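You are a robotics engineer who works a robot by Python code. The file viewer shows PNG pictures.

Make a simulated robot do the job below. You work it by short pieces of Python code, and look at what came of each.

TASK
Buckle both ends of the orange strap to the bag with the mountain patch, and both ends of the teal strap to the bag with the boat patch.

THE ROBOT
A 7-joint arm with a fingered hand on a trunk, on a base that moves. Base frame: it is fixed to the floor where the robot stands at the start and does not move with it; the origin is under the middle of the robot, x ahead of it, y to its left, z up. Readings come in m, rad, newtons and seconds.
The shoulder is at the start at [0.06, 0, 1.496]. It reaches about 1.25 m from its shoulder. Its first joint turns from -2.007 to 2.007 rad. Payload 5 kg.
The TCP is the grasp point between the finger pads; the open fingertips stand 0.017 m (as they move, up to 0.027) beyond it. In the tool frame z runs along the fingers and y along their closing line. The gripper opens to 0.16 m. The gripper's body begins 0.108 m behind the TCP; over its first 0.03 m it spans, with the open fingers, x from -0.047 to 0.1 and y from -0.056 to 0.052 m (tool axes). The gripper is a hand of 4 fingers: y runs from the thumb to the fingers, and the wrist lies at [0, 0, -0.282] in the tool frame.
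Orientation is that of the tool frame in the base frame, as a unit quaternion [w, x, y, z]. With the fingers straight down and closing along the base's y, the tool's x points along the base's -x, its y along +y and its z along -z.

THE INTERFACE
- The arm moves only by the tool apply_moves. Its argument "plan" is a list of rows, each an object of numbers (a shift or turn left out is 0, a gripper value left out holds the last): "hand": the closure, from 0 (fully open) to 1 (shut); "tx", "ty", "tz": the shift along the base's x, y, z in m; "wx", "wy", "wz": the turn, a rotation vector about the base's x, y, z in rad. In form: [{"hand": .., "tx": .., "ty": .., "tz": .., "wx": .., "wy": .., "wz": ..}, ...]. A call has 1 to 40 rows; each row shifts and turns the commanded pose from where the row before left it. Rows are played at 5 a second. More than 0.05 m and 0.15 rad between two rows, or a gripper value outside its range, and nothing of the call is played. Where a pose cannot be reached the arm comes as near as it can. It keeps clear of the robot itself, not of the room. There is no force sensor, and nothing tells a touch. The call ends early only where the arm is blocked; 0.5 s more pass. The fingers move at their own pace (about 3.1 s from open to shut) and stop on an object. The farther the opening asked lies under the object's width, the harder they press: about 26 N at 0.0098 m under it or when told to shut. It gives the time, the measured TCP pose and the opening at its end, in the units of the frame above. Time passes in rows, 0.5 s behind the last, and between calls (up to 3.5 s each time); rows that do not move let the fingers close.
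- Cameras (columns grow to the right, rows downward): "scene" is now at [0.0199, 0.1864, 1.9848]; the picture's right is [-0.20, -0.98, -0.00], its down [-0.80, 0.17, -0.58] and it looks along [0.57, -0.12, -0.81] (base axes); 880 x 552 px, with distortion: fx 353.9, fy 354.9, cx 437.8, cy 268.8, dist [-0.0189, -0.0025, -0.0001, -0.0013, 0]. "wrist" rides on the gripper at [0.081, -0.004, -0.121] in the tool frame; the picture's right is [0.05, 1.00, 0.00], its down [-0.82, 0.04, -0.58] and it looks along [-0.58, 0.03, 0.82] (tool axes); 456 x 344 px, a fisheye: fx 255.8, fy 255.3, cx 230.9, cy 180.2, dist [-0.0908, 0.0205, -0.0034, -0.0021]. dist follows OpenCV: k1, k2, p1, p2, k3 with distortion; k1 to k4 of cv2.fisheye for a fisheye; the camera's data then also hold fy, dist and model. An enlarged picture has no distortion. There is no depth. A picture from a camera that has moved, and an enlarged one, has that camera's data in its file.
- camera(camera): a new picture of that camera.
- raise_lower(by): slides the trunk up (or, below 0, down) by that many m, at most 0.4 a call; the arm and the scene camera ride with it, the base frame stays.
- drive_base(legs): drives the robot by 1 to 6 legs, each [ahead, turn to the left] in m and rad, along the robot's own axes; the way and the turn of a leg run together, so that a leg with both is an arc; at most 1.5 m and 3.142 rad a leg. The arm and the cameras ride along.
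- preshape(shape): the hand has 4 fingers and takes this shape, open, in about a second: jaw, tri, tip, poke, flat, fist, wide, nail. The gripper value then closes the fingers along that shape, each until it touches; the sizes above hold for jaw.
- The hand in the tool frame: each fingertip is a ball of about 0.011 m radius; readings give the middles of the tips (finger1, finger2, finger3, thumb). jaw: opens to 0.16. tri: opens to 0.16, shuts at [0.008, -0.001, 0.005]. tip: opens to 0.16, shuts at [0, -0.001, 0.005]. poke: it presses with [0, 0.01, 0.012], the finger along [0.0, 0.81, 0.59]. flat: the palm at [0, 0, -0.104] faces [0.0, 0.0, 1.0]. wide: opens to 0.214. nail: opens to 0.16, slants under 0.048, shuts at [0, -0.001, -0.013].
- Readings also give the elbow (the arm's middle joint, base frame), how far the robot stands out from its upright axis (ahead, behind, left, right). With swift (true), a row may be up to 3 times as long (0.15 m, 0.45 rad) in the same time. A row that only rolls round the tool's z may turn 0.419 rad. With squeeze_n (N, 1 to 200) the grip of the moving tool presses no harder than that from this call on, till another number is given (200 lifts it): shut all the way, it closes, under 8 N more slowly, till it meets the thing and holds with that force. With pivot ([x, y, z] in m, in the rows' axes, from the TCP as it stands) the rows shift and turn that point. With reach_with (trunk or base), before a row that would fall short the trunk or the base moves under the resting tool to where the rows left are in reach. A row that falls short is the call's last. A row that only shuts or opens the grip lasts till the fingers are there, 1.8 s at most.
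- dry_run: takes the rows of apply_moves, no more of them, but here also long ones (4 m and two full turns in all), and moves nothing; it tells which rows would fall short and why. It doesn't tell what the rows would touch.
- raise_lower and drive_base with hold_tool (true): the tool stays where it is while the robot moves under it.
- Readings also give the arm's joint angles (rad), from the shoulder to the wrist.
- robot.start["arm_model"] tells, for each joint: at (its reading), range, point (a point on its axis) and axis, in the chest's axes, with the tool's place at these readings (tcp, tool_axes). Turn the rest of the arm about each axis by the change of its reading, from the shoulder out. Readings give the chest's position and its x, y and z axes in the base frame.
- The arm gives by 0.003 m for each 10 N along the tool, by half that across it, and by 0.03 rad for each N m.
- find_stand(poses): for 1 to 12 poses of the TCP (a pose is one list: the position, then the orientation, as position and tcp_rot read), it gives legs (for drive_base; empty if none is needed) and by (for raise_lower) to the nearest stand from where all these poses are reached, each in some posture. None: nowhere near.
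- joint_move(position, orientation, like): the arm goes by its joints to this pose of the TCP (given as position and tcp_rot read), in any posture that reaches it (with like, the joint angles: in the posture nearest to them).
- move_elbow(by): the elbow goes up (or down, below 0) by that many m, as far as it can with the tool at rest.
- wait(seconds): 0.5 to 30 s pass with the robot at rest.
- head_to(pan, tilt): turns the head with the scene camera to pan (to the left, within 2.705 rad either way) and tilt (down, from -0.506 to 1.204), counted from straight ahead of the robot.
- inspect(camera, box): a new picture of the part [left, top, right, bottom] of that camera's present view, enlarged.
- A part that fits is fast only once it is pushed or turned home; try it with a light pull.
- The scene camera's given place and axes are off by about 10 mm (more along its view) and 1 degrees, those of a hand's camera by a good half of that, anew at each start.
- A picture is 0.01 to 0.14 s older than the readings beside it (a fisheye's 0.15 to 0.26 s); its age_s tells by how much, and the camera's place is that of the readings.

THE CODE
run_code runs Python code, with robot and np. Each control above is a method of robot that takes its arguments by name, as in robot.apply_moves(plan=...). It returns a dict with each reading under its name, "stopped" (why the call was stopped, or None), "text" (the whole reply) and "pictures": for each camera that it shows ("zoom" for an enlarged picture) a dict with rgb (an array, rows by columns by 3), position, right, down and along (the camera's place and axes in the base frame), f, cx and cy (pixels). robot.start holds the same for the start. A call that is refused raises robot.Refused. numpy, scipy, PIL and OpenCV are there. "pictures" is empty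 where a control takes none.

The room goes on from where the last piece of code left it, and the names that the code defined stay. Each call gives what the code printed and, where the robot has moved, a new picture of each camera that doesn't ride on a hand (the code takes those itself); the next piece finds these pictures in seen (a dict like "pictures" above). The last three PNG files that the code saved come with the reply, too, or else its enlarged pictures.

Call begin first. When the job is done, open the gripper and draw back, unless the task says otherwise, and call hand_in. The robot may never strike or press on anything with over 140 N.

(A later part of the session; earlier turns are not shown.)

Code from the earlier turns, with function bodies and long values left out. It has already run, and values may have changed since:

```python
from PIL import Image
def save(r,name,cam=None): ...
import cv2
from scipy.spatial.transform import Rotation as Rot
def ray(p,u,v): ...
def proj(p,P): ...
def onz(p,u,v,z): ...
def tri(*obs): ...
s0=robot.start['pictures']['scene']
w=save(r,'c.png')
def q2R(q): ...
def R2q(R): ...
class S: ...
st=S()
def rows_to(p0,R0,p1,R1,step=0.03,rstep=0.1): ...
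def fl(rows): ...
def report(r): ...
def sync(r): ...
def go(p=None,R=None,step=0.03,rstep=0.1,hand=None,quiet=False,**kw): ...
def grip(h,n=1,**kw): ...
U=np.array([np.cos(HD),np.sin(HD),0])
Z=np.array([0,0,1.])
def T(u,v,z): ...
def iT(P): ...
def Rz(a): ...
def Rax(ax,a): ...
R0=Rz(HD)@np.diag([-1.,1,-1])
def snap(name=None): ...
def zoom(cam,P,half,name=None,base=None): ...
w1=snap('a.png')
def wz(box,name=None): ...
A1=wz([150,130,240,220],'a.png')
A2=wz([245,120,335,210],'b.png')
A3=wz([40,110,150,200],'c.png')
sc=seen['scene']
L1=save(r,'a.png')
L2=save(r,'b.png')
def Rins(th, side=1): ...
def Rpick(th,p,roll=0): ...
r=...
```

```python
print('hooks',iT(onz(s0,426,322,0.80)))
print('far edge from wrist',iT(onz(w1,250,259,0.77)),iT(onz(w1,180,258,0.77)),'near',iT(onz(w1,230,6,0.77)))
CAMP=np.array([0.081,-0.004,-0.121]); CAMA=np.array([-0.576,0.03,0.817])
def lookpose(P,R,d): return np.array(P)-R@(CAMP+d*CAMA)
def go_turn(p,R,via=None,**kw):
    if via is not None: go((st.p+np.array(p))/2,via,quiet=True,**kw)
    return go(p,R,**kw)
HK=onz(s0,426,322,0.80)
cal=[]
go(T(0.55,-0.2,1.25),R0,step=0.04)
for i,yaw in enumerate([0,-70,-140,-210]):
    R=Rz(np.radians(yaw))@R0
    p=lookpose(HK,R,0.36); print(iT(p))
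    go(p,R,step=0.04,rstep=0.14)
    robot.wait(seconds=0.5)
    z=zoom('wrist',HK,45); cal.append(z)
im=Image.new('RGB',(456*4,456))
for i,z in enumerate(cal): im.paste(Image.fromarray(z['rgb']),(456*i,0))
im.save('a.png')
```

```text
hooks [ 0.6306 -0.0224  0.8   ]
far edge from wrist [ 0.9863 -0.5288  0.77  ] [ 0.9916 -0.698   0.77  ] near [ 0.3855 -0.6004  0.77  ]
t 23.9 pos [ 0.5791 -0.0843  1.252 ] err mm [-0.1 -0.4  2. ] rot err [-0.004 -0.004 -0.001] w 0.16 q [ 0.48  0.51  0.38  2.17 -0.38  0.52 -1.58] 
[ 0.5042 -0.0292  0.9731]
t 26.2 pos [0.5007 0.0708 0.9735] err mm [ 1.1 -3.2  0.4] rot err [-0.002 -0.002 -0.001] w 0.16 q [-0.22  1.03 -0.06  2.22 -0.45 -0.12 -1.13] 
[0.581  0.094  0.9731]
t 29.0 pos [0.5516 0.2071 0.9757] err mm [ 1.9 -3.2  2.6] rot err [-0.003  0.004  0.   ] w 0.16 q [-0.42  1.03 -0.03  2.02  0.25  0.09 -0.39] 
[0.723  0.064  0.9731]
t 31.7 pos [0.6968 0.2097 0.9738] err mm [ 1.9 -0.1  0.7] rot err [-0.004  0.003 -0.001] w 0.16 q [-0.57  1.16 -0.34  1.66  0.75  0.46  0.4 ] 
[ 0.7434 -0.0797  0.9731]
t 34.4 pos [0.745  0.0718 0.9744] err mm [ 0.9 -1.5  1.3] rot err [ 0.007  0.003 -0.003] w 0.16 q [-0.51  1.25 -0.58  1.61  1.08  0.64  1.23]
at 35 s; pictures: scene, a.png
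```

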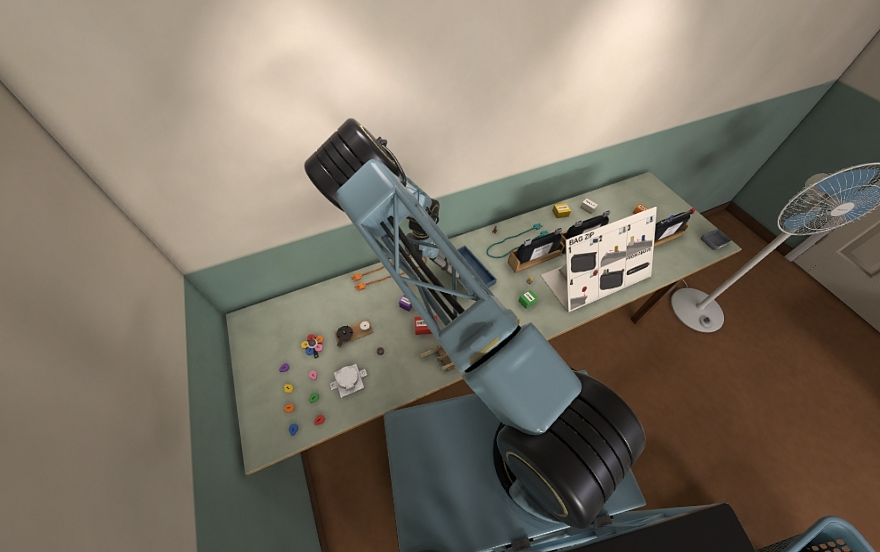

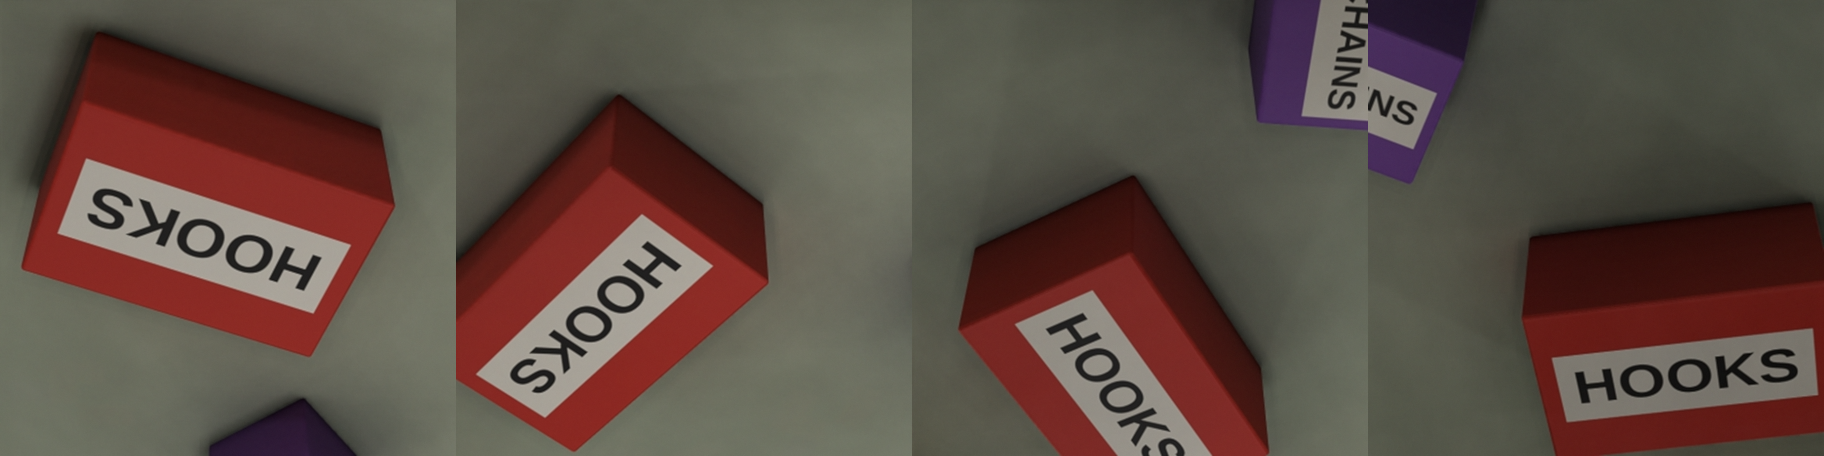

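```python
HK,e=tri((cal[0],205,238),(cal[1],596-456,317),(cal[3],1686-1368,374)); print(iT(HK),e)
def tilt(R,a): return R@Rax([0,1,0],np.radians(a))
specs=[(-210,0,0.27),(-180,25,0.27),(-180,25,0.45),(-120,-15,0.40),(-90,30,0.28),(-30,30,0.42),(0,0,0.27),(0,0,0.50)]
for yaw,ti,d in specs:
    R=tilt(Rz(np.radians(yaw))@R0,ti)
    p=lookpose(HK,R,d); print(iT(p), 'cam axis z',(R@CAMA)[2])
```

```text
[ 0.606  -0.0321  0.8406] [0.002, 0.0032, 0.0036]
[ 0.6726 -0.0658  0.9402] cam axis z -0.817
[ 0.6315 -0.028   0.9623] cam axis z -0.9838815807715858
[ 0.6633 -0.0226  1.1394] cam axis z -0.9838815807715858
[0.6979 0.143  1.0007] cam axis z -0.6400816300991167
[ 0.6016 -0.0165  0.974 ] cam axis z -0.9955427548918863
[ 0.5772 -0.0254  1.1134] cam axis z -0.9955427548918863
[ 0.5315 -0.0362  0.9402] cam axis z -0.8169999999999998
[ 0.399  -0.0431  1.1281] cam axis z -0.8169999999999998
at 35 s; pictures: none, as the robot has not moved
```

```python
specs=[(-200,0,0.29),(-180,25,0.27),(-180,25,0.45),(-120,-15,0.40),(-90,30,0.28),(-30,30,0.42),(0,0,0.28),(0,0,0.48)]
for yaw,ti,d in specs:
    R=tilt(Rz(np.radians(yaw))@R0,ti)
    p=lookpose(HK,R,d)
    go(p,R,step=0.04,rstep=0.14)
    robot.wait(seconds=0.5)
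    z=zoom('wrist',HK,50); cal.append(z)
im=Image.new('RGB',(456*4,456*2))
for i,z in enumerate(cal[4:]): im.paste(Image.fromarray(z['rgb']),(456*(i%4),456*(i//4)))
im.save('a.png')
```

```text
t 35.6 pos [0.6883 0.0841 0.9564] err mm [ 2.6 -0.1 -0.1] rot err [ 0.002 -0.002  0.004] w 0.16 q [-0.49  1.2  -0.46  1.75  1.11  0.48  0.96] 
t 38.6 pos [0.6269 0.0997 0.9644] err mm [ 2.9 -1.4  2.1] rot err [-0.005  0.002  0.001] w 0.16 q [ 0.35  1.23  0.52  2.15  0.49 -0.68  0.64] 
t 40.6 pos [0.6561 0.1123 1.1417] err mm [ 2.1 -0.6  2.3] rot err [-0.003  0.002  0.002] w 0.16 q [ 0.27  0.8   0.52  2.24  0.81 -0.4   0.55] 
t 43.7 pos [0.6563 0.2796 1.0009] err mm [ 2.1 -2.5  0.2] rot err [-0.003  0.003  0.   ] w 0.16 q [-0.1   1.25  0.61  1.55  2.1  -0.95 -1.59] 
t 46.2 pos [0.5951 0.1072 0.9766] err mm [2.7 0.8 2.6] rot err [-0.003 -0.003  0.001] w 0.16 q [ 0.79  1.47  0.87  1.91  2.05 -0.53 -2.7 ] 
t 48.4 pos [0.5834 0.0976 1.0463] err mm [ 13.1   5.  -67.1] rot err [-0.003 -0.001 -0.512] w 0.16 q [ 0.92  1.82  1.36  1.84  1.8  -1.34 -3.01] 
t 49.5 pos [0.583  0.0976 1.046 ] err mm [60.8 26.3 97.7] rot err [ 0.161  0.516 -1.005] w 0.16 q [ 0.92  1.83  1.36  1.84  1.78 -1.36 -3.01] 
t 51.6 pos [0.4707 0.0671 1.2087] err mm [60.1 25.1 97. ] rot err [ 0.164  0.51  -1.005] w 0.16 q [ 1.11  1.67  1.54  2.22  1.95 -1.42 -2.81]
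at 52 s; pictures: scene, a.png
```

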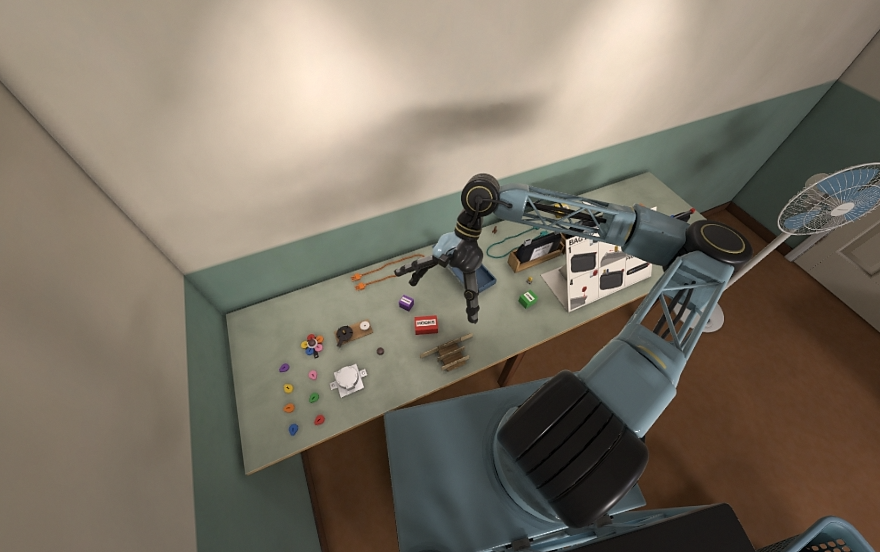

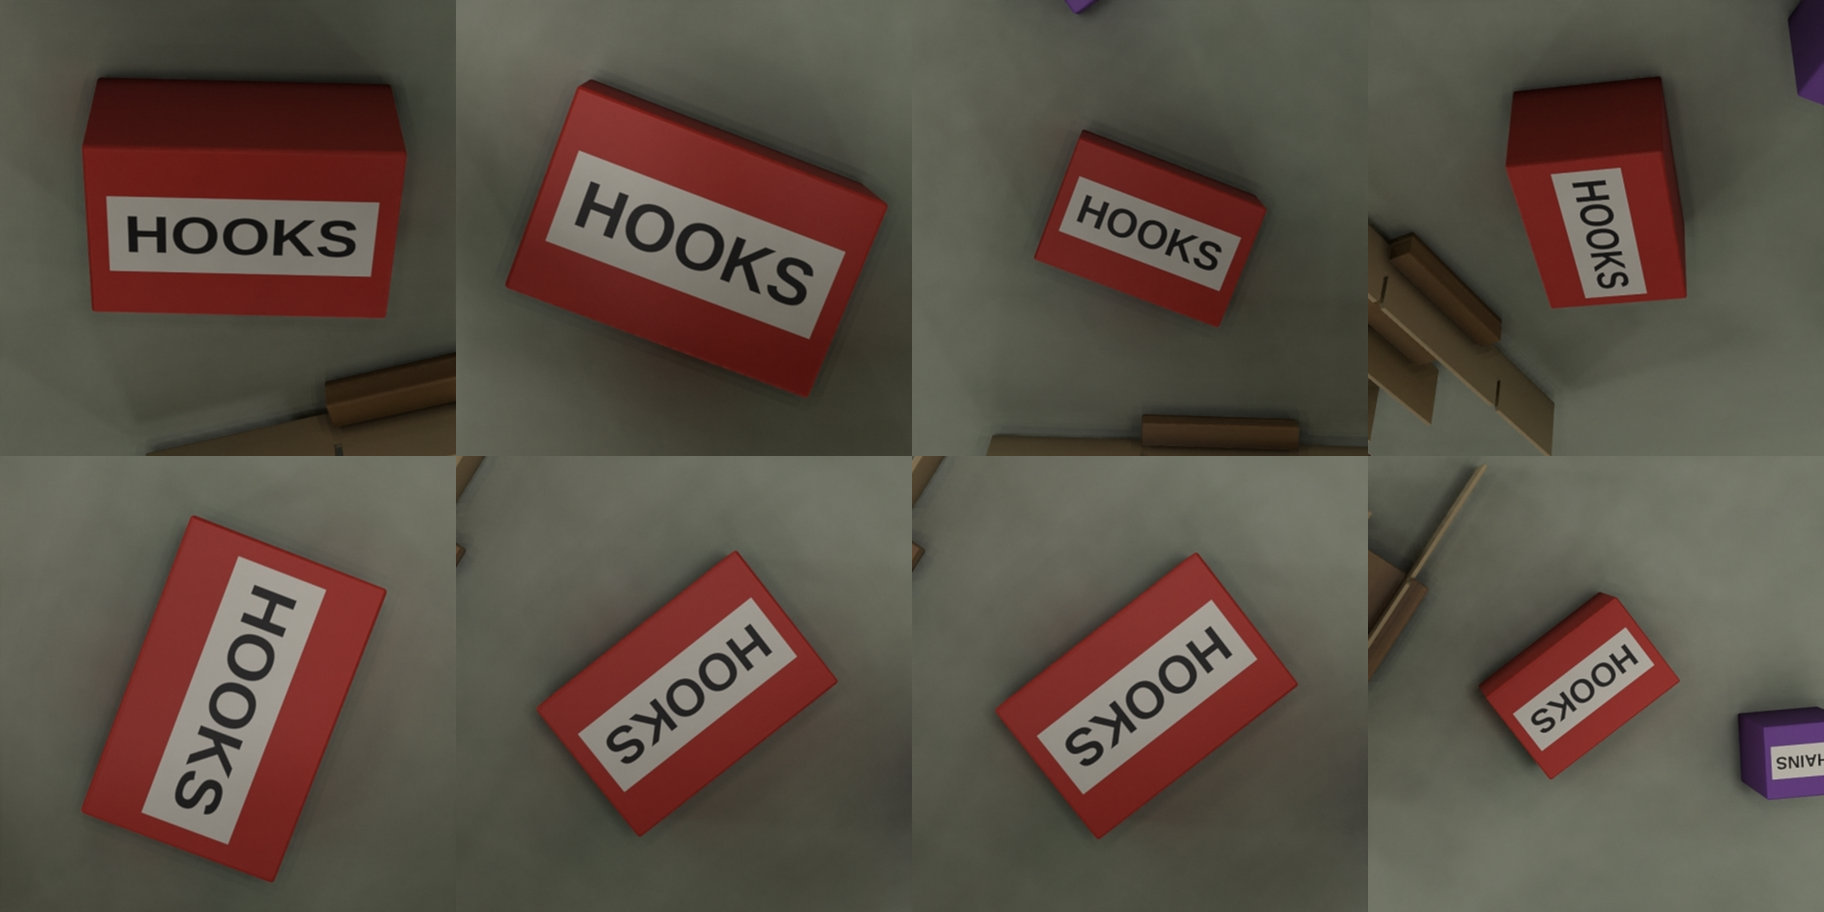

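```python
print(st.last['text'])
def go(p=None,R=None,step=0.03,rstep=0.1,hand=None,quiet=False,tol=0.012,**kw):
    p=st.p.copy() if p is None else np.array(p,float); R=st.R.copy() if R is None else R
    rows=fl(rows_to(st.p,st.R,p,R,step,rstep))
    if hand is not None: rows[0]['hand']=float(hand)
    for i in range(0,len(rows),40):
        r=robot.apply_moves(plan=rows[i:i+40],**kw)
        if r['stopped'] or 'out of reach' in r['text']:
            print(r['text']); sync(r); st.last=r; raise RuntimeError('stopped/short: '+str(r['stopped']))
    st.p=p;st.R=R; st.last=r
    if not quiet: report(r)
    if np.linalg.norm(np.array(r['position'])-p)>tol:
        print(r['text']); raise RuntimeError('far from aim')
    return r
def jmove(p,R,like=None):
    kw=dict(like=[float(x) for x in like]) if like is not None else {}
    r=robot.joint_move(position=[float(x) for x in p],orientation=R2q(R),**kw)
    st.p=np.array(p,float);st.R=R; report(r); return r
jmove(T(0.55,-0.1,1.25),R0,like=[0.48,0.51,0.38,2.17,-0.38,0.52,-1.58])
from scipy.optimize import least_squares
def label_corners(z):
    a=z['rgb'].astype(float); g=cv2.GaussianBlur(a[:,:,1],(0,0),0.7)
    red=(a[:,:,0]>1.8*a[:,:,1]).astype(np.uint8)
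    cs,h=cv2.findContours(red,cv2.RETR_CCOMP,cv2.CHAIN_APPROX_NONE)
    holes=[c for c,hh in zip(cs,h[0]) if hh[3]>=0]
    if not holes: return None
    c=max(holes,key=cv2.contourArea)
    if cv2.contourArea(c)<3000: return None
    q=cv2.approxPolyDP(c,6,True)[:,0].astype(float)
    if len(q)!=4: return None
    from scipy.ndimage import map_coordinates
    lines=[]
    for i in range(4):
        A,B=q[i],q[(i+1)%4]; d=(B-A)/np.linalg.norm(B-A); n=np.array([-d[1],d[0]]); pts=[]
        for t in np.linspace(0.15,0.85,25):
            s=np.linspace(-5,5,41); P=A+t*(B-A)+s[:,None]*n
            pr=map_coordinates(g,[P[:,1],P[:,0]],order=1); gr=np.abs(np.gradient(pr))**2
            pts.append(A+t*(B-A)+n*(gr*s).sum()/gr.sum())
        vx,vy,x0,y0=cv2.fitLine(np.array(pts,np.float32),cv2.DIST_HUBER,0,.01,.01).ravel()
        lines.append(np.array([vy,-vx,-(vy*x0-vx*y0)]))
    out=[]
    for i in range(4):
        x=np.cross(lines[i-1],lines[i]); out.append(x[:2]/x[2])
    out=np.array(out)
    W=np.array([onz(z,u,v,HK[2]) for u,v in out]); W-=W.mean(0)
    return out[np.argsort(np.arctan2(W[:,1],W[:,0]))]
obs=[(z,label_corners(z)) for z in cal]; obs=[o for o in obs if o[1] is not None]; print(len(obs))
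def fix(p,x):
    q=dict(p); C=np.stack([p['right'],p['down'],p['along']],1)
    u,_,vt=np.linalg.svd(C); C=u@vt
    q['position']=np.array(p['position'])+C@x[:3]; C=C@Rot.from_rotvec(x[3:6]).as_matrix()
    q['right'],q['down'],q['along']=C.T; return q
X0=np.array([onz(obs[0][0],u,v,HK[2]) for u,v in obs[0][1]])
def res(x):
    X=x[6:].reshape(4,3); out=[]
    for z,c in obs:
        q=fix(z,x); d=np.linalg.norm(X.mean(0)-q['position'])
        out.append(((proj(q,X)-c)/z['f']*d*1000).ravel())
    return np.concatenate(out+[x[:3]/0.006,x[3:6]/0.01])
s=least_squares(res,np.r_[np.zeros(6),X0.ravel()],x_scale=0.001)
WX=s.x[:6]; print(WX,np.std(s.fun[:-6])); print(s.fun[:-6].reshape(-1,4,2).mean(1)); print([iT(x) for x in s.x[6:].reshape(4,3)])
print(np.sqrt(np.diag(np.linalg.inv(s.jac.T@s.jac)))[:9]*2)
```

```text
time: 51.6
position: [0.4707, 0.0671, 1.2087]
tcp_rot: [-0.232, 0.387, 0.886, 0.102]
gripper_width: 0.16
shape: tip
fingertips: [[0.0299, 0.1248, -0.0138], [-0.0002, 0.091, 0.0055], [-0.0298, 0.1244, -0.014], [-0.0006, -0.0925, 0.005]]
joint angles: [1.114, 1.67, 1.536, 2.217, 1.953, -1.424, -2.813]
elbow: [0.3168, -0.426, 1.4452]
joints allow a turn about the tool's z of: [6.283, -0.175]
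trunk travel left (down, up): [-0.851, 0.139]
robot x, y, heading: [-0.001, 0.0031, -0.001]
stands out: [0.631, 0.31, 0.35, 0.507]
chest position: [0.0002, 0.0007, 1.4963]
chest axes: [[1.0, 0.0001, -0.0002], [-0.0001, 1.0, 0.0], [0.0002, 0.0, 1.0]]
head pan, tilt: [-0.204, 0.949]
t 58.8 pos [0.5583 0.0151 1.2491] err mm [-0.5  1.  -0.9] rot err [-0.     0.004  0.001] w 0.16 q [ 0.3   0.48  0.38  2.23 -0.37  0.49 -1.4 ] 
11
[-0.0019 -0.0024  0.0003  0.0011 -0.001  -0.0107] 0.5450173299613984
[[-0.1801  1.0132]
 [-0.6917 -0.1092]
 [-0.534  -0.2247]
 [ 0.2963  0.0191]
 [ 0.4675 -0.2928]
 [ 0.2059  1.0811]
 [ 0.3129 -0.6437]
 [ 0.3514 -0.3517]
 [ 0.5386  0.5887]
 [-0.8935 -0.673 ]
 [ 0.1122 -0.4334]]
[array([ 0.5832, -0.0625,  0.8376]), array([ 0.6058, -0.0698,  0.8376]), array([ 0.6271, -0.0035,  0.8376]), array([0.6045, 0.0038, 0.8376])]
[0.0016 0.0018 0.0049 0.0049 0.0047 0.0101 0.0008 0.0008 0.0018]
at 59 s; pictures: scene
```

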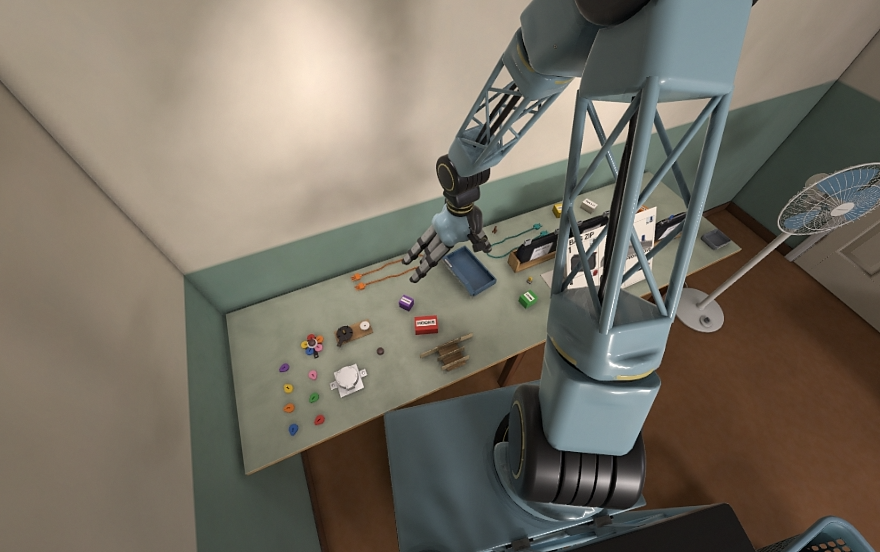

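```python
def F(p): return fix(p,WX)
def below(p,top,bot,ztop):
    P=onz(p,*top,ztop); o,d=ray(p,*bot); t=((P-o)[:2]@d[:2])/(d[:2]@d[:2]); return o+t*d
print(below(F(cal[4]),(83,149),(98,78),0.8374),below(F(cal[4]),(406,154),(391,85),0.8374))
print(below(F(cal[7]),(1507-1368,166),(1514-1368,92),0.8374),below(F(cal[7]),(1663-1368,151),(1661-1368,77),0.8374))
print(below(F(cal[0]),(83,100),(97,32),0.8374),below(F(cal[0]),(394,206),(381,130),0.8374))
r=robot.raise_lower(by=-0.15); print(r['position'],r['stopped']); st.p=st.p+[0,0,-0.15]
go(T(0.80,0.15,0.98),R0)
wa=snap('a.png')
```

```text
[0.6288 0.1282 0.8   ] [0.6211 0.0485 0.8015]
[0.5772 0.1332 0.8013] [0.6295 0.1279 0.8015]
[0.567  0.0538 0.8023] [0.576  0.1335 0.8013]
[0.5589, 0.0136, 1.1004] None
t 64.3 pos [0.7516 0.3078 0.981 ] err mm [-1.1 -1.9  1. ] rot err [-0.     0.002 -0.001] w 0.16 q [-0.21  1.    0.32  1.5  -0.41  0.72 -1.07]
at 64 s; pictures: scene, a.png
```

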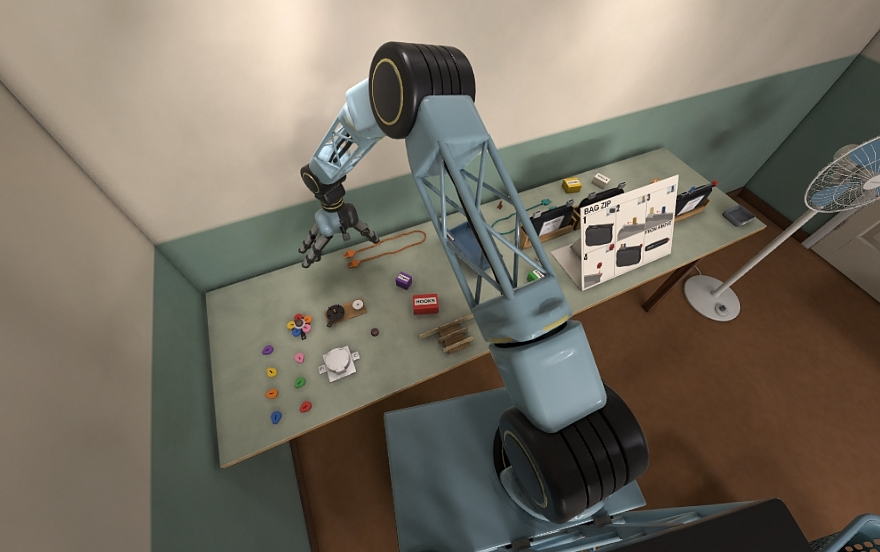

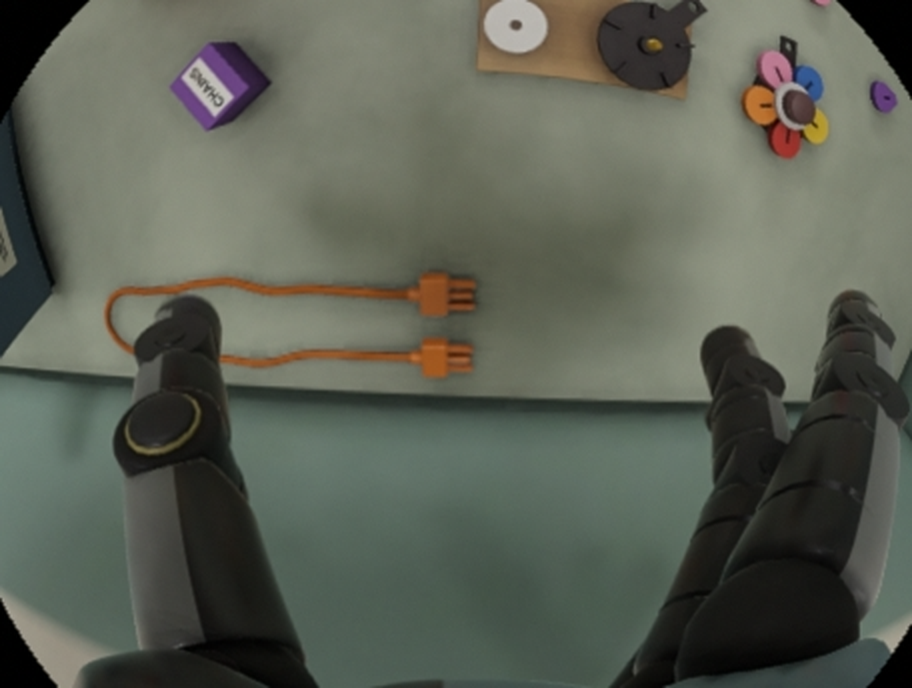

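```python
ZT=0.8005
O1=wz([195,125,255,195],'a.png')
def paint(p,col,r0,r1):
    g=cv2.GaussianBlur(p['rgb'][:,:,0].astype(float),(0,0),0.8)[r0:r1,col-1:col+2].mean(1); gr=np.gradient(g); k=np.argmax(gr); ss=slice(max(k-3,0),k+4)
    return col,r0+(gr[ss]*np.arange(len(g))[ss]).sum()/gr[ss].sum()
def uz(p,u,v):
    o,d=ray(F(p),u,v); return iT(o)[[0,2]],iT(d)[[0,2]]
def inter(a,b):
    t=np.linalg.solve(np.stack([a[1],-b[1]],1),b[0]-a[0]); return a[0]+t[0]*a[1]
for c1,c2 in [(200,200),(240,250),(180,290)]:
    a=paint(w,c1,240,300); b=paint(w1,c2,315,343); print(a,b,inter(uz(w,*a),uz(w1,*b)))
print('far edge',[iT(onz(F(w1),u,v,ZT)) for u,v in [(250,259),(180,258)]],iT(onz(F(wa),230,197,ZT)),iT(onz(F(wa),20,185,ZT)))
print('near edge',iT(onz(F(w1),230,6,ZT)))
```

```text
(200, np.float64(269.9190227788524)) (200, np.float64(342.10629937494)) [0.9761 1.0553]
(240, np.float64(266.8563760792094)) (250, np.float64(338.55997186784657)) [0.92   1.0938]
(180, np.float64(270.5337670957398)) (290, np.float64(337.3409567330135)) [0.9234 1.0928]
far edge [array([ 0.9652, -0.5334,  0.8005]), array([ 0.972 , -0.6926,  0.8005])] [0.9577 0.1558 0.8005] [ 0.9679 -0.296   0.8005]
near edge [ 0.4002 -0.6066  0.8005]
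at 64 s; pictures: a.png
```

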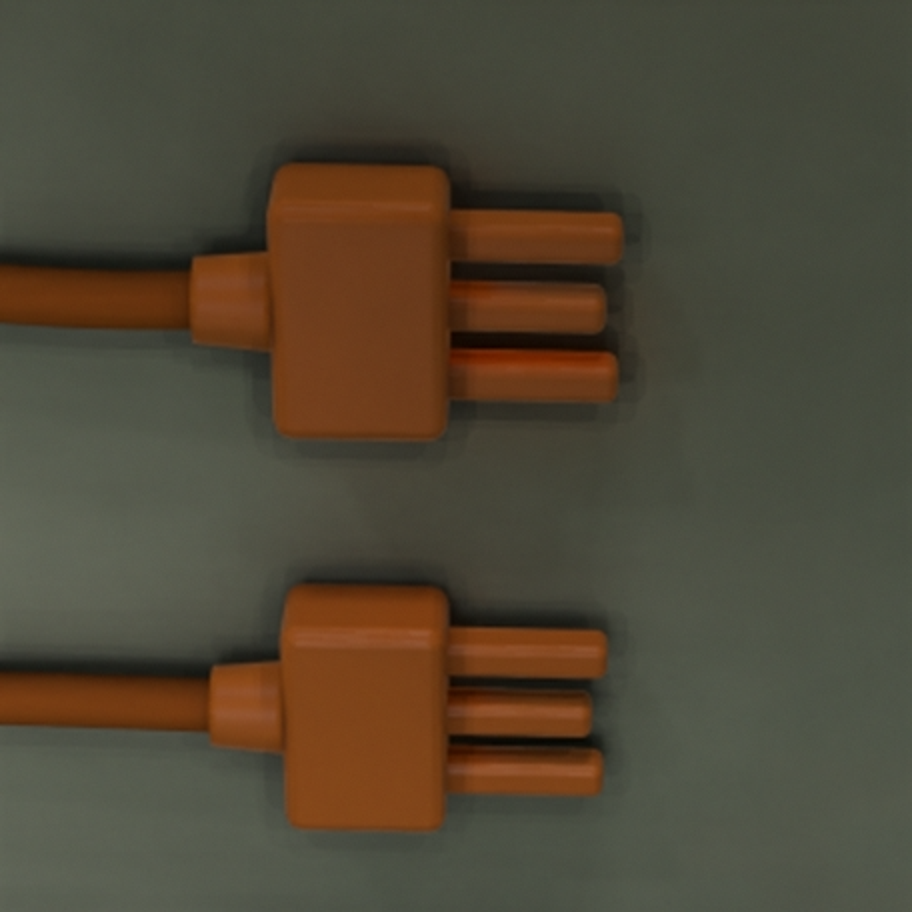

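```python
def h(u,v): return ((u-0.5)/2,(v-0.5)/2)
p=F(O1)
for th in (0.010,0.012,0.014):
    zt=ZT+th
    print(th,'B top',[iT(onz(p,*h(*q),zt)) for q in [(268,213),(451,213),(273,438),(446,438)]],'bottom',iT(onz(p,*h(360,163),ZT)))
print('B prong tips',[iT(onz(p,*h(*q),ZT+.006)) for q in [(624,238),(606,308),(618,377)]],'root',iT(onz(p,*h(450,308),ZT+.006)),'relief',iT(onz(p,*h(191,300),ZT+.006)))
print('A',[iT(onz(p,*h(*q),ZT+.012)) for q in [(283,637),(448,637),(287,830),(443,830)]])
# sockets: wrist view vs first scene zoom
zs=robot.inspect(camera='scene',box=[515,180,635,255])['pictures']['zoom']; Image.fromarray(zs['rgb']).save('a.png')
for n,pp,c in [('S2',A1,(429,262)),('S1',A2,(444,403)),('S3',A3,(765,496)),('S4',A3,(237,483))]:
    print(n,[iT(onz(F(pp),*h(*c),z)) for z in (0.94,0.96)])
print('tealB',iT(onz(F(A1),*h(330,668),ZT+.012)),'tealA',iT(onz(F(A1),*h(353,888),ZT+.012)))
print('cradle back',iT(onz(F(A1),*h(600,410),ZT+.03)),iT(onz(F(A1),*h(300,398),ZT+.06)))
```

```text
0.01 B top [array([0.8602, 0.1251, 0.8105]), array([0.859 , 0.1431, 0.8105]), array([0.8857, 0.126 , 0.8105]), array([0.8845, 0.1437, 0.8105])] bottom [0.859  0.1337 0.8005]
0.012 B top [array([0.8592, 0.1253, 0.8125]), array([0.8581, 0.1431, 0.8125]), array([0.8845, 0.1261, 0.8125]), array([0.8834, 0.1437, 0.8125])] bottom [0.859  0.1337 0.8005]
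0.014 B top [array([0.8582, 0.1254, 0.8145]), array([0.8571, 0.1431, 0.8145]), array([0.8833, 0.1262, 0.8145]), array([0.8822, 0.1437, 0.8145])] bottom [0.859  0.1337 0.8005]
B prong tips [array([0.8627, 0.1605, 0.8065]), array([0.8707, 0.1593, 0.8065]), array([0.8785, 0.1611, 0.8065])] root [0.8716 0.1435 0.8065] relief [0.8724 0.1172 0.8065]
A [array([0.9089, 0.1275, 0.8125]), array([0.9078, 0.145 , 0.8125]), array([0.9346, 0.1283, 0.8125]), array([0.9335, 0.1456, 0.8125])]
S2 [array([ 0.7216, -0.6498,  0.94  ]), array([ 0.7195, -0.647 ,  0.96  ])]
S1 [array([ 0.7186, -0.4999,  0.94  ]), array([ 0.7166, -0.5053,  0.96  ])]
S3 [array([ 0.7236, -0.7533,  0.94  ]), array([ 0.7213, -0.7448,  0.96  ])]
S4 [array([ 0.7271, -0.9018,  0.94  ]), array([ 0.7246, -0.8852,  0.96  ])]
tealB [ 0.8211 -0.6868  0.8125] tealA [ 0.8692 -0.6815  0.8125]
cradle back [ 0.7611 -0.6311  0.8305] [ 0.7564 -0.6841  0.8605]
at 64 s; pictures: a.png
```

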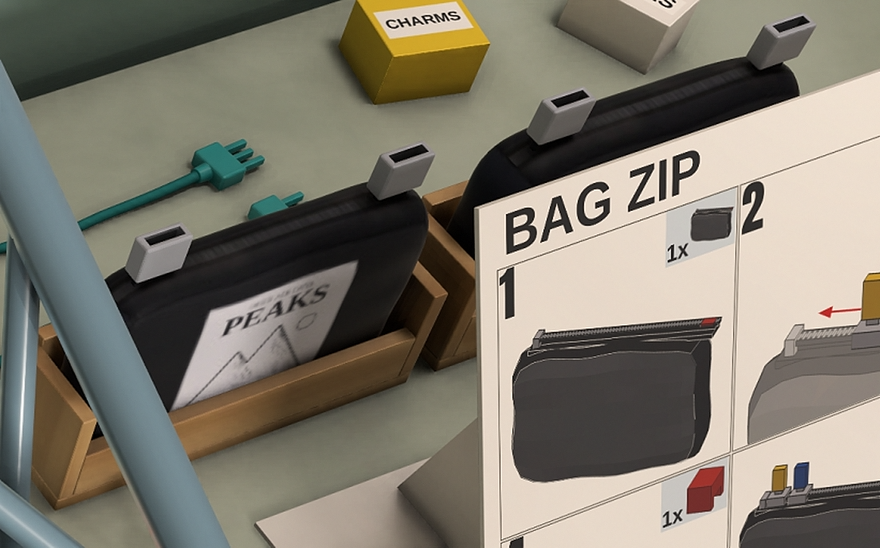

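```python
HD=0.222
U=np.array([np.cos(HD),np.sin(HD),0]);V=np.array([-np.sin(HD),np.cos(HD),0])
R0=Rz(HD)@np.diag([-1.,1,-1])
PL=[]
for (u,z,ti) in [(0.78,1.02,40),(0.80,1.28,10)]:
    R=Rax(V,-np.radians(ti))@R0
    go(T(u,0.15,z),R); robot.wait(seconds=0.5)
    PL.append(zoom('wrist',T(0.985,0.15,1.06),50))
im=Image.new('RGB',(456*2,456))
for i,z in enumerate(PL): im.paste(Image.fromarray(z['rgb']),(456*i,0))
im.save('a.png')
for c in (100,228,350):
    a=paint(PL[0],c,5,450);b=paint(PL[1],c,5,450); print(a,b,inter(uz(PL[0],*a),uz(PL[1],*b)))
```

```text
t 66.4 pos [0.7279 0.3178 1.0206] err mm [ 0.1 -0.3  0.6] rot err [ 0.003  0.005 -0.003] w 0.16 q [-0.96  0.89 -0.55  2.04 -0.27 -0.37 -0.77] 
t 69.1 pos [0.7476 0.3215 1.2791] err mm [ 0.3 -1.  -0.9] rot err [ 0.005 -0.002 -0.   ] w 0.16 q [-0.3   0.54  0.21  1.57 -0.2   0.88 -1.21] 
(100, np.float64(168.9876266044265)) (100, np.float64(193.1380461228434)) [0.9745 1.0465]
(228, np.float64(163.01248955972594)) (228, np.float64(201.0643205197744)) [0.9783 1.0425]
(350, np.float64(167.35667992056358)) (350, np.float64(210.86506242900842)) [0.9805 1.042 ]
at 70 s; pictures: scene, a.png
```

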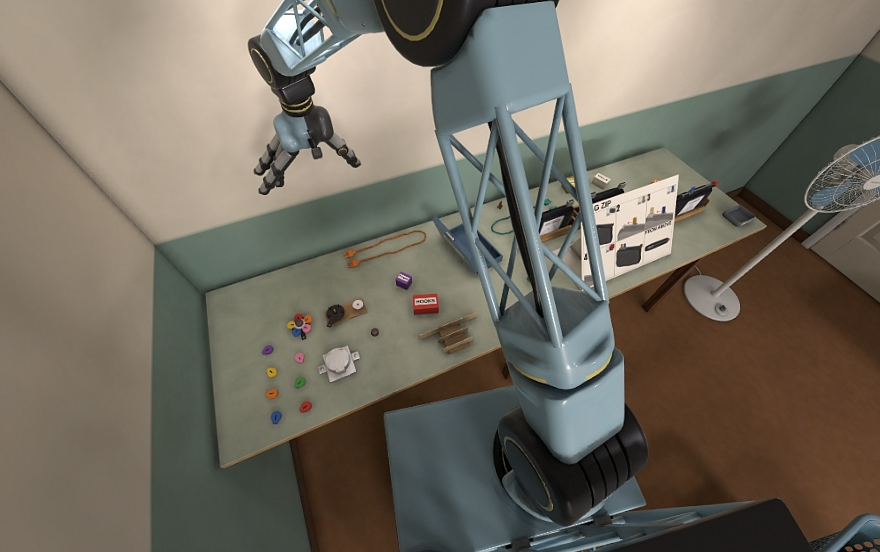

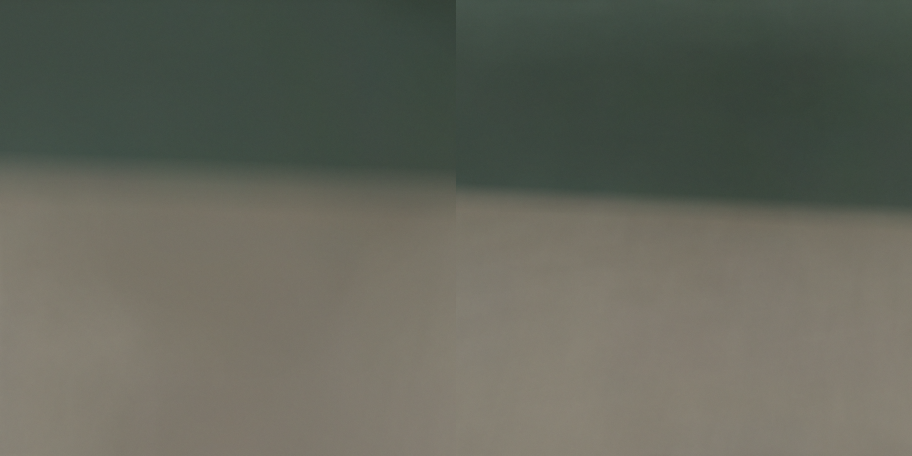

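```python
go(T(0.68,-0.10,1.10),R0)
go(None,Rz(-np.pi/2)@R0,rstep=0.14); go(None,Rz(-np.pi+0.001)@R0,rstep=0.14)
for y in (0.0,-0.1,0.25):
    R=Rz(-HD)@Rins(np.radians(42))
    r=go([0.58,y,1.10],R)
    wr=np.array(r['position'])-0.282*q2R(r['tcp_rot'])[:,2]
    print('beyond wrist',r['stands out'][0]+r['robot x, y, heading'][0]-wr[0],r['elbow'])
    if y==0: zz=zoom('scene',wr,60,'a.png')
```

```text
t 72.4 pos [0.6846 0.0547 1.101 ] err mm [-0.7  2.5  1. ] rot err [ 0.002 -0.002  0.   ] w 0.16 q [ 0.07  0.62  0.2   1.91 -0.2   0.63 -1.54] 
t 75.1 pos [0.6853 0.0519 1.0997] err mm [-0.  -0.3 -0.3] rot err [ 0.002 -0.001 -0.004] w 0.16 q [-0.24  0.62 -0.2   1.91  0.2   0.63 -0.31] 
t 77.9 pos [0.686  0.0519 1.1008] err mm [ 0.7 -0.3  0.8] rot err [ 0.004  0.002 -0.009] w 0.16 q [-0.53  0.7  -0.59  1.9   0.57  0.72  0.96] 
t 79.9 pos [0.58   0.0004 1.0996] err mm [ 0.   0.4 -0.4] rot err [-0.004  0.002  0.001] w 0.16 q [-0.45  0.94 -0.65  1.67  0.39  1.45  1.18] 
beyond wrist 0.06197156019668315 [0.452, 0.1597, 1.609]
t 81.0 pos [ 0.5822 -0.0982  1.1   ] err mm [2.2 1.8 0. ] rot err [0.    0.002 0.   ] w 0.16 q [-0.32  0.97 -0.67  1.64  0.33  1.44  1.08] 
beyond wrist 0.06377080360627185 [0.4772, 0.1064, 1.6017]
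t 83.9 pos [0.5795 0.249  1.0988] err mm [-0.5 -1.  -1.2] rot err [-0.009 -0.001  0.005] w 0.16 q [-0.69  0.96 -0.54  1.53  0.55  1.55  1.51] 
beyond wrist 0.05601992212252116 [0.4067, 0.2605, 1.6009]
at 84 s; pictures: scene, a.png
```

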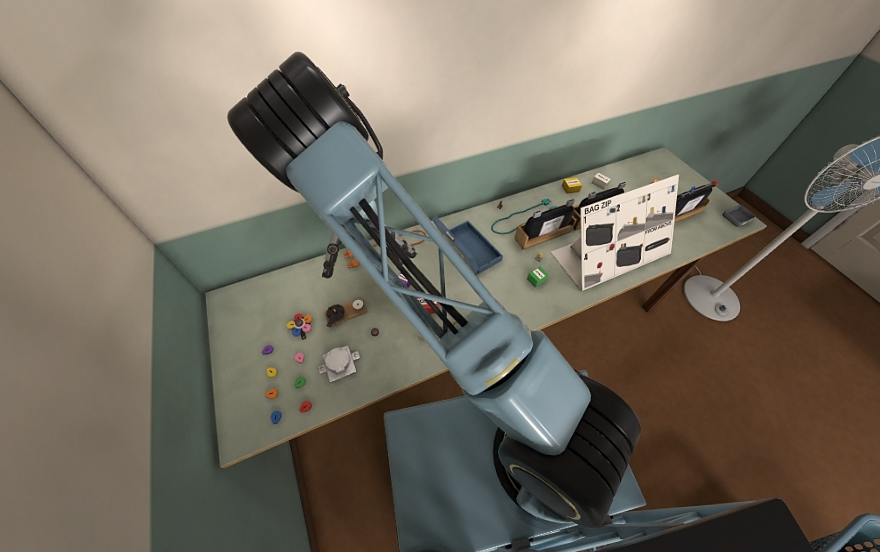

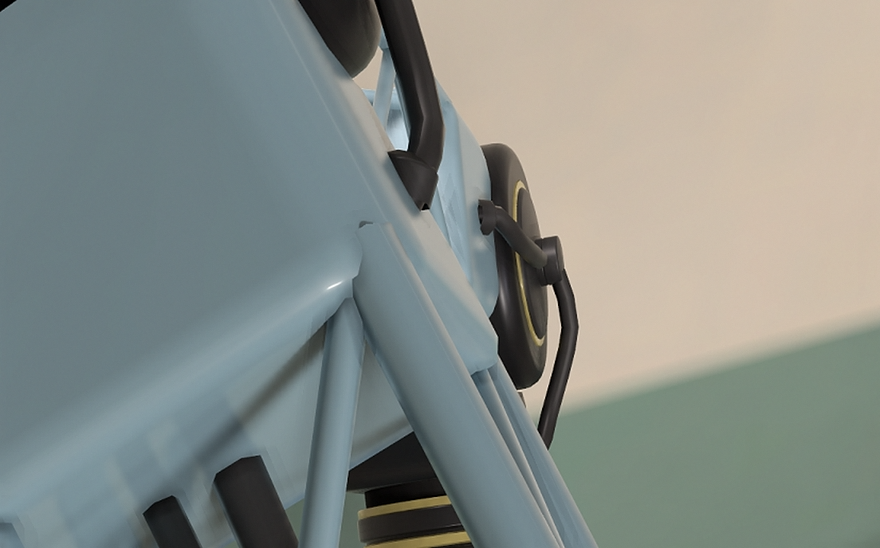

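```python
import itertools
def _sph(n=60):
    i=np.arange(n)+.5; ph=np.arccos(1-2*i/n); t=np.pi*(1+5**.5)*i
    return np.r_[np.stack([np.cos(t)*np.sin(ph),np.sin(t)*np.sin(ph),np.cos(ph)],1),np.eye(3),-np.eye(3)]
SP=_sph()
def rbox(c,hf,r):
    c=np.array(c,float);hf=np.array(hf,float)
    return np.concatenate([c+np.array(s)*(hf-r)+r*SP[(SP*np.array(s)>=-1e-9).all(1)] for s in itertools.product([-1,1],repeat=3)])
DIM=dict(bl=9.,bw=13.,bt=6.,pl=26.2,ml=24.8,py=8.,pw=2.1,pt=2.25,rl=17.,rr=4.6)
def plug_parts(D=None):
    D=D or DIM; a=np.linspace(0,2*np.pi,20,endpoint=False)
    P=[rbox([0,0,0],[D['bl'],D['bw'],D['bt']],2.)]
    for y,l in ((D['py'],D['pl']),(0,D['ml']),(-D['py'],D['pl'])): P.append(rbox([(l+5)/2,y,0],[(l-5)/2,D['pw'],D['pt']],1.2))
    P.append(np.r_[np.stack([-8+0*a,(D['rr']+.3)*np.cos(a),(D['rr']+.3)*np.sin(a)],1),np.stack([-D['rl']+0*a,(D['rr']-.3)*np.cos(a),(D['rr']-.3)*np.sin(a)],1)])
    return [p/1000 for p in P]
def pj(p,X):
    X=X-np.array(p['position']); zz=X@np.array(p['along'])
    return np.stack([p['cx']+p['f']*(X@np.array(p['right']))/zz,p['cy']+p['f']*(X@np.array(p['down']))/zz],1)
def hulls(p,parts,c,R): return [cv2.convexHull(pj(p,c+q@R.T).astype(np.float32))[:,0].astype(float) for q in parts]
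def sdf(H,pts):
    out=np.full(len(pts),1e9)
    for hh in H:
        e=np.roll(hh,-1,0)-hh; L=np.linalg.norm(e,axis=1); k=L>1e-4; e=e[k]/L[k,None]; n=np.stack([e[:,1],-e[:,0]],1); a=hh[k]
        if ((hh.mean(0)-a)*n).sum(1).mean()>0: n=-n
        out=np.minimum(out,(pts@n.T-(a*n).sum(1)).max(1))
    return out
def cmask(rgb,col):
    a=cv2.GaussianBlur(rgb.astype(np.float32),(0,0),0.8); r,g,b=a[...,0],a[...,1],a[...,2]
    if col=='o': return (r>1.45*g)&(r>2.0*b)&(r>22)
    return (g>1.5*r)&(b>1.3*r)&(g>18)
def edgepts(p,col):
    m=cmask(p['rgb'],col).astype(np.uint8); m=cv2.morphologyEx(m,cv2.MORPH_OPEN,np.ones((3,3),np.uint8))
    m2=cv2.resize(cv2.GaussianBlur(m.astype(np.float32),(0,0),0.8),None,fx=2,fy=2)>0.5
    cs,_=cv2.findContours(m2.astype(np.uint8),cv2.RETR_LIST,cv2.CHAIN_APPROX_NONE)
    P=np.concatenate([c[:,0] for c in cs if len(c)>60]).astype(float); P=(P-0.5)/2
    H,W=m.shape; k=(P[:,0]>2)&(P[:,0]<W-3)&(P[:,1]>2)&(P[:,1]<H-3)
    return P[k][::2]
def overlay(p,H,name=None,pts=None,sc=2):
    im=cv2.resize(np.clip(255*(p['rgb']/255.)**0.75,0,255).astype(np.uint8),None,fx=sc,fy=sc,interpolation=cv2.INTER_CUBIC)
    for hh in H: cv2.polylines(im,[np.round((hh*sc+(sc-1)/2)*16).astype(np.int32)],True,(255,255,0),1,cv2.LINE_AA,4)
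    if pts is not None:
        for q in pts: cv2.circle(im,tuple(np.round(q*sc+(sc-1)/2).astype(int).tolist()),1,(255,0,255),-1)
    if name: Image.fromarray(im).save(name)
    return im
def flatR(a): return Rz(HD+a)   # a: prong direction from +u toward +v
def fit_flat(p,col,u,v,a,name=None,gate=(6,3,1.2,0.8),zc=None):
    parts=plug_parts(); E=edgepts(p,col); x=np.array([u,v,a]); zc=ZT+0.006 if zc is None else zc
    pxmm=p['f']/np.linalg.norm(T(u,v,ZT)-p['position'])/1000
    for g in gate:
        f=lambda x,P: sdf(hulls(p,parts,T(x[0],x[1],zc),flatR(x[2])),P)/pxmm
        P=E[np.abs(f(x,E))<g]
        x=least_squares(f,x,args=(P,),diff_step=None,x_scale=[1e-3,1e-3,.05],loss='soft_l1',f_scale=g/4,jac=lambda x,P:np.stack([(f(x+d,P)-f(x-d,P))/(2*d.sum()) for d in np.diag([1e-4,1e-4,5e-3])],1)).x
    print('plug at',x[:2],'angle',round(np.degrees(x[2]),1),'n',len(P),'rms',np.std(f(x,P)).round(2),'mean',np.mean(f(x,P)).round(2))
    if name: overlay(p,hulls(p,parts,T(x[0],x[1],zc),flatR(x[2])),name)
    return x
b=iT(onz(F(O1),*h(360,325),ZT+.012)); oB=fit_flat(F(O1),'o',b[0],b[1],np.pi/2,'a.png')
b=iT(onz(F(O1),*h(365,733),ZT+.012)); oA=fit_flat(F(O1),'o',b[0],b[1],np.pi/2)
go(T(0.72,0.10,1.08),Rz(-np.pi+0.001)@R0)
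go(None,Rz(-np.pi/2)@R0,rstep=0.14); go(None,R0,rstep=0.14); grip(0.79,2)
go(T(0.80,oB[1],1.0),Rz(np.pi/2)@R0,rstep=0.12)
go(T(oB[0]-0.003,oB[1],0.88))
z=zoom('wrist',T(oB[0]+0.01,oB[1],ZT+0.02),75)
oB=fit_flat(F(z),'o',*oB,'b.png')
```

```text
plug at [0.8737 0.1196] angle 91.1 n 776 rms 0.23 mean 0.21
plug at [0.9239 0.1208] angle 90.9 n 808 rms 0.21 mean 0.2
t 85.9 pos [0.6802 0.2568 1.081 ] err mm [-0.1  0.7  1. ] rot err [-0.002 -0.     0.001] w 0.16 q [-0.82  0.79 -0.59  1.78  0.61  0.76  1.26] 
t 88.6 pos [0.6789 0.2553 1.0809] err mm [-1.4 -0.8  0.9] rot err [-0.004 -0.005  0.003] w 0.16 q [-0.56  0.71 -0.21  1.79  0.21  0.67  0.  ] 
t 91.3 pos [0.6788 0.2551 1.0807] err mm [-1.5 -1.   0.7] rot err [-0.002  0.002  0.009] w 0.16 q [-0.25  0.71  0.19  1.78 -0.2   0.67 -1.25] 
grip 0.79 w 0.034 tips [[0.0299, 0.1248, -0.0138], [-0.0003, 0.0276, 0.0058], [-0.0297, 0.123, -0.0127], [-0.0004, -0.0295, 0.0046]] None
t 97.8 pos [0.7535 0.2935 1.0006] err mm [-0.5  0.7  0.6] rot err [-0.     0.003 -0.001] w 0.0339 q [-0.07  1.    0.51  1.52 -0.62  0.79 -2.53] 
t 99.3 pos [0.8219 0.3086 0.8799] err mm [-1.1  0.3 -0.1] rot err [-0.001  0.006 -0.004] w 0.0339 q [-0.13  1.28  0.48  1.19 -0.65  0.83 -2.61] 
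plug at [0.8749 0.1195] angle 91.2 n 449 rms 0.32 mean 0.03
at 99 s; pictures: scene, a.png, b.png
```

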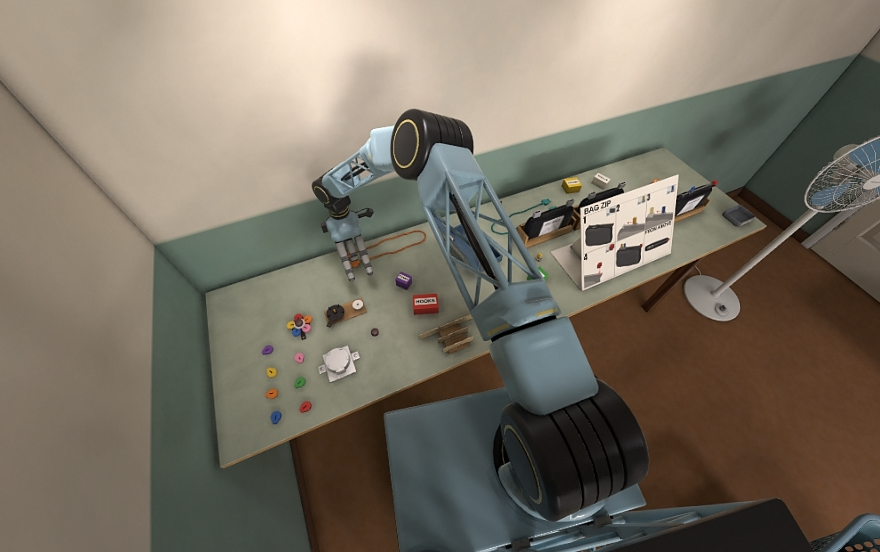

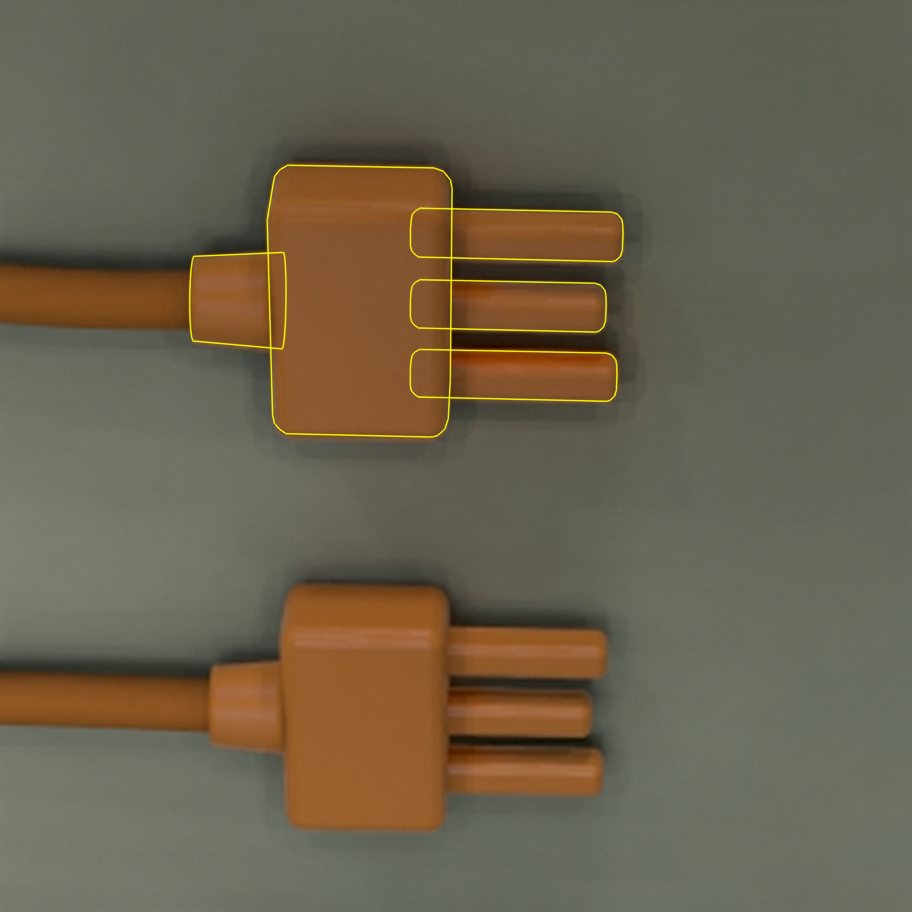

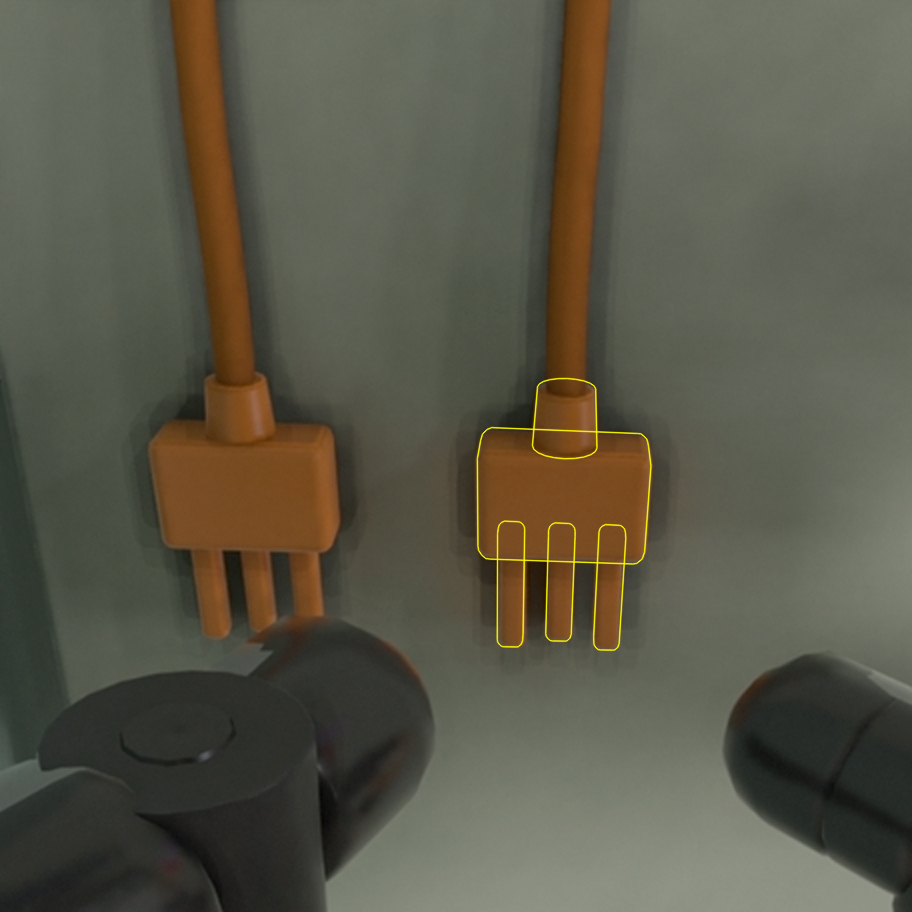

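```python
def fing(p,r=None):
    r=r or st.last; P=np.array(r['position']);R=q2R(r['tcp_rot']); tips=P+np.array(r['fingertips'])@R.T
    return np.array([iT(t) for t in tips])
go(T(oB[0]-0.0025,oB[1]-0.022,0.835),step=0.015)
go(T(oB[0]-0.0025,oB[1]-0.022,ZT+0.020),step=0.005); print(fing(None))
go(T(oB[0]-0.0025,oB[1]-0.022,ZT+0.0175),step=0.002); print(fing(None))
z1=zoom('wrist',st.p,75,'a.png')
go(T(oB[0]-0.0025,oB[1]-0.001,ZT+0.0175),step=0.004); print(fing(None))
z2=zoom('wrist',st.p,75,'b.png')
```

```text
t 100.6 pos [0.8291 0.2878 0.8344] err mm [-0.4  0.6 -0.6] rot err [-0.     0.003 -0.004] w 0.0339 q [-0.11  1.35  0.47  1.15 -0.66  0.79 -2.63] 
t 101.4 pos [0.8293 0.2859 0.8207] err mm [-0.2 -1.3  0.2] rot err [-0.     0.003 -0.004] w 0.0339 q [-0.12  1.37  0.46  1.13 -0.67  0.78 -2.64] 
[[0.747  0.0669 0.8348]
 [0.8443 0.0967 0.815 ]
 [0.749  0.1265 0.8338]
 [0.9014 0.0966 0.816 ]]
t 102.2 pos [0.8284 0.2881 0.8193] err mm [-1.1  0.9  1.3] rot err [-0.     0.003 -0.004] w 0.0339 q [-0.12  1.38  0.46  1.13 -0.67  0.78 -2.64] 
[[0.7466 0.0692 0.8334]
 [0.8439 0.099  0.8136]
 [0.7487 0.1288 0.8324]
 [0.901  0.0989 0.8146]]
t 103.9 pos [0.8246 0.309  0.8195] err mm [-0.3  1.4  1.5] rot err [ 0.     0.    -0.004] w 0.0339 q [-0.14  1.38  0.46  1.12 -0.67  0.78 -2.61] 
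[[0.7475 0.0904 0.8333]
 [0.8448 0.1203 0.8137]
 [0.7495 0.15   0.8322]
 [0.9012 0.12   0.8152]]
at 104 s; pictures: scene, a.png, b.png
```

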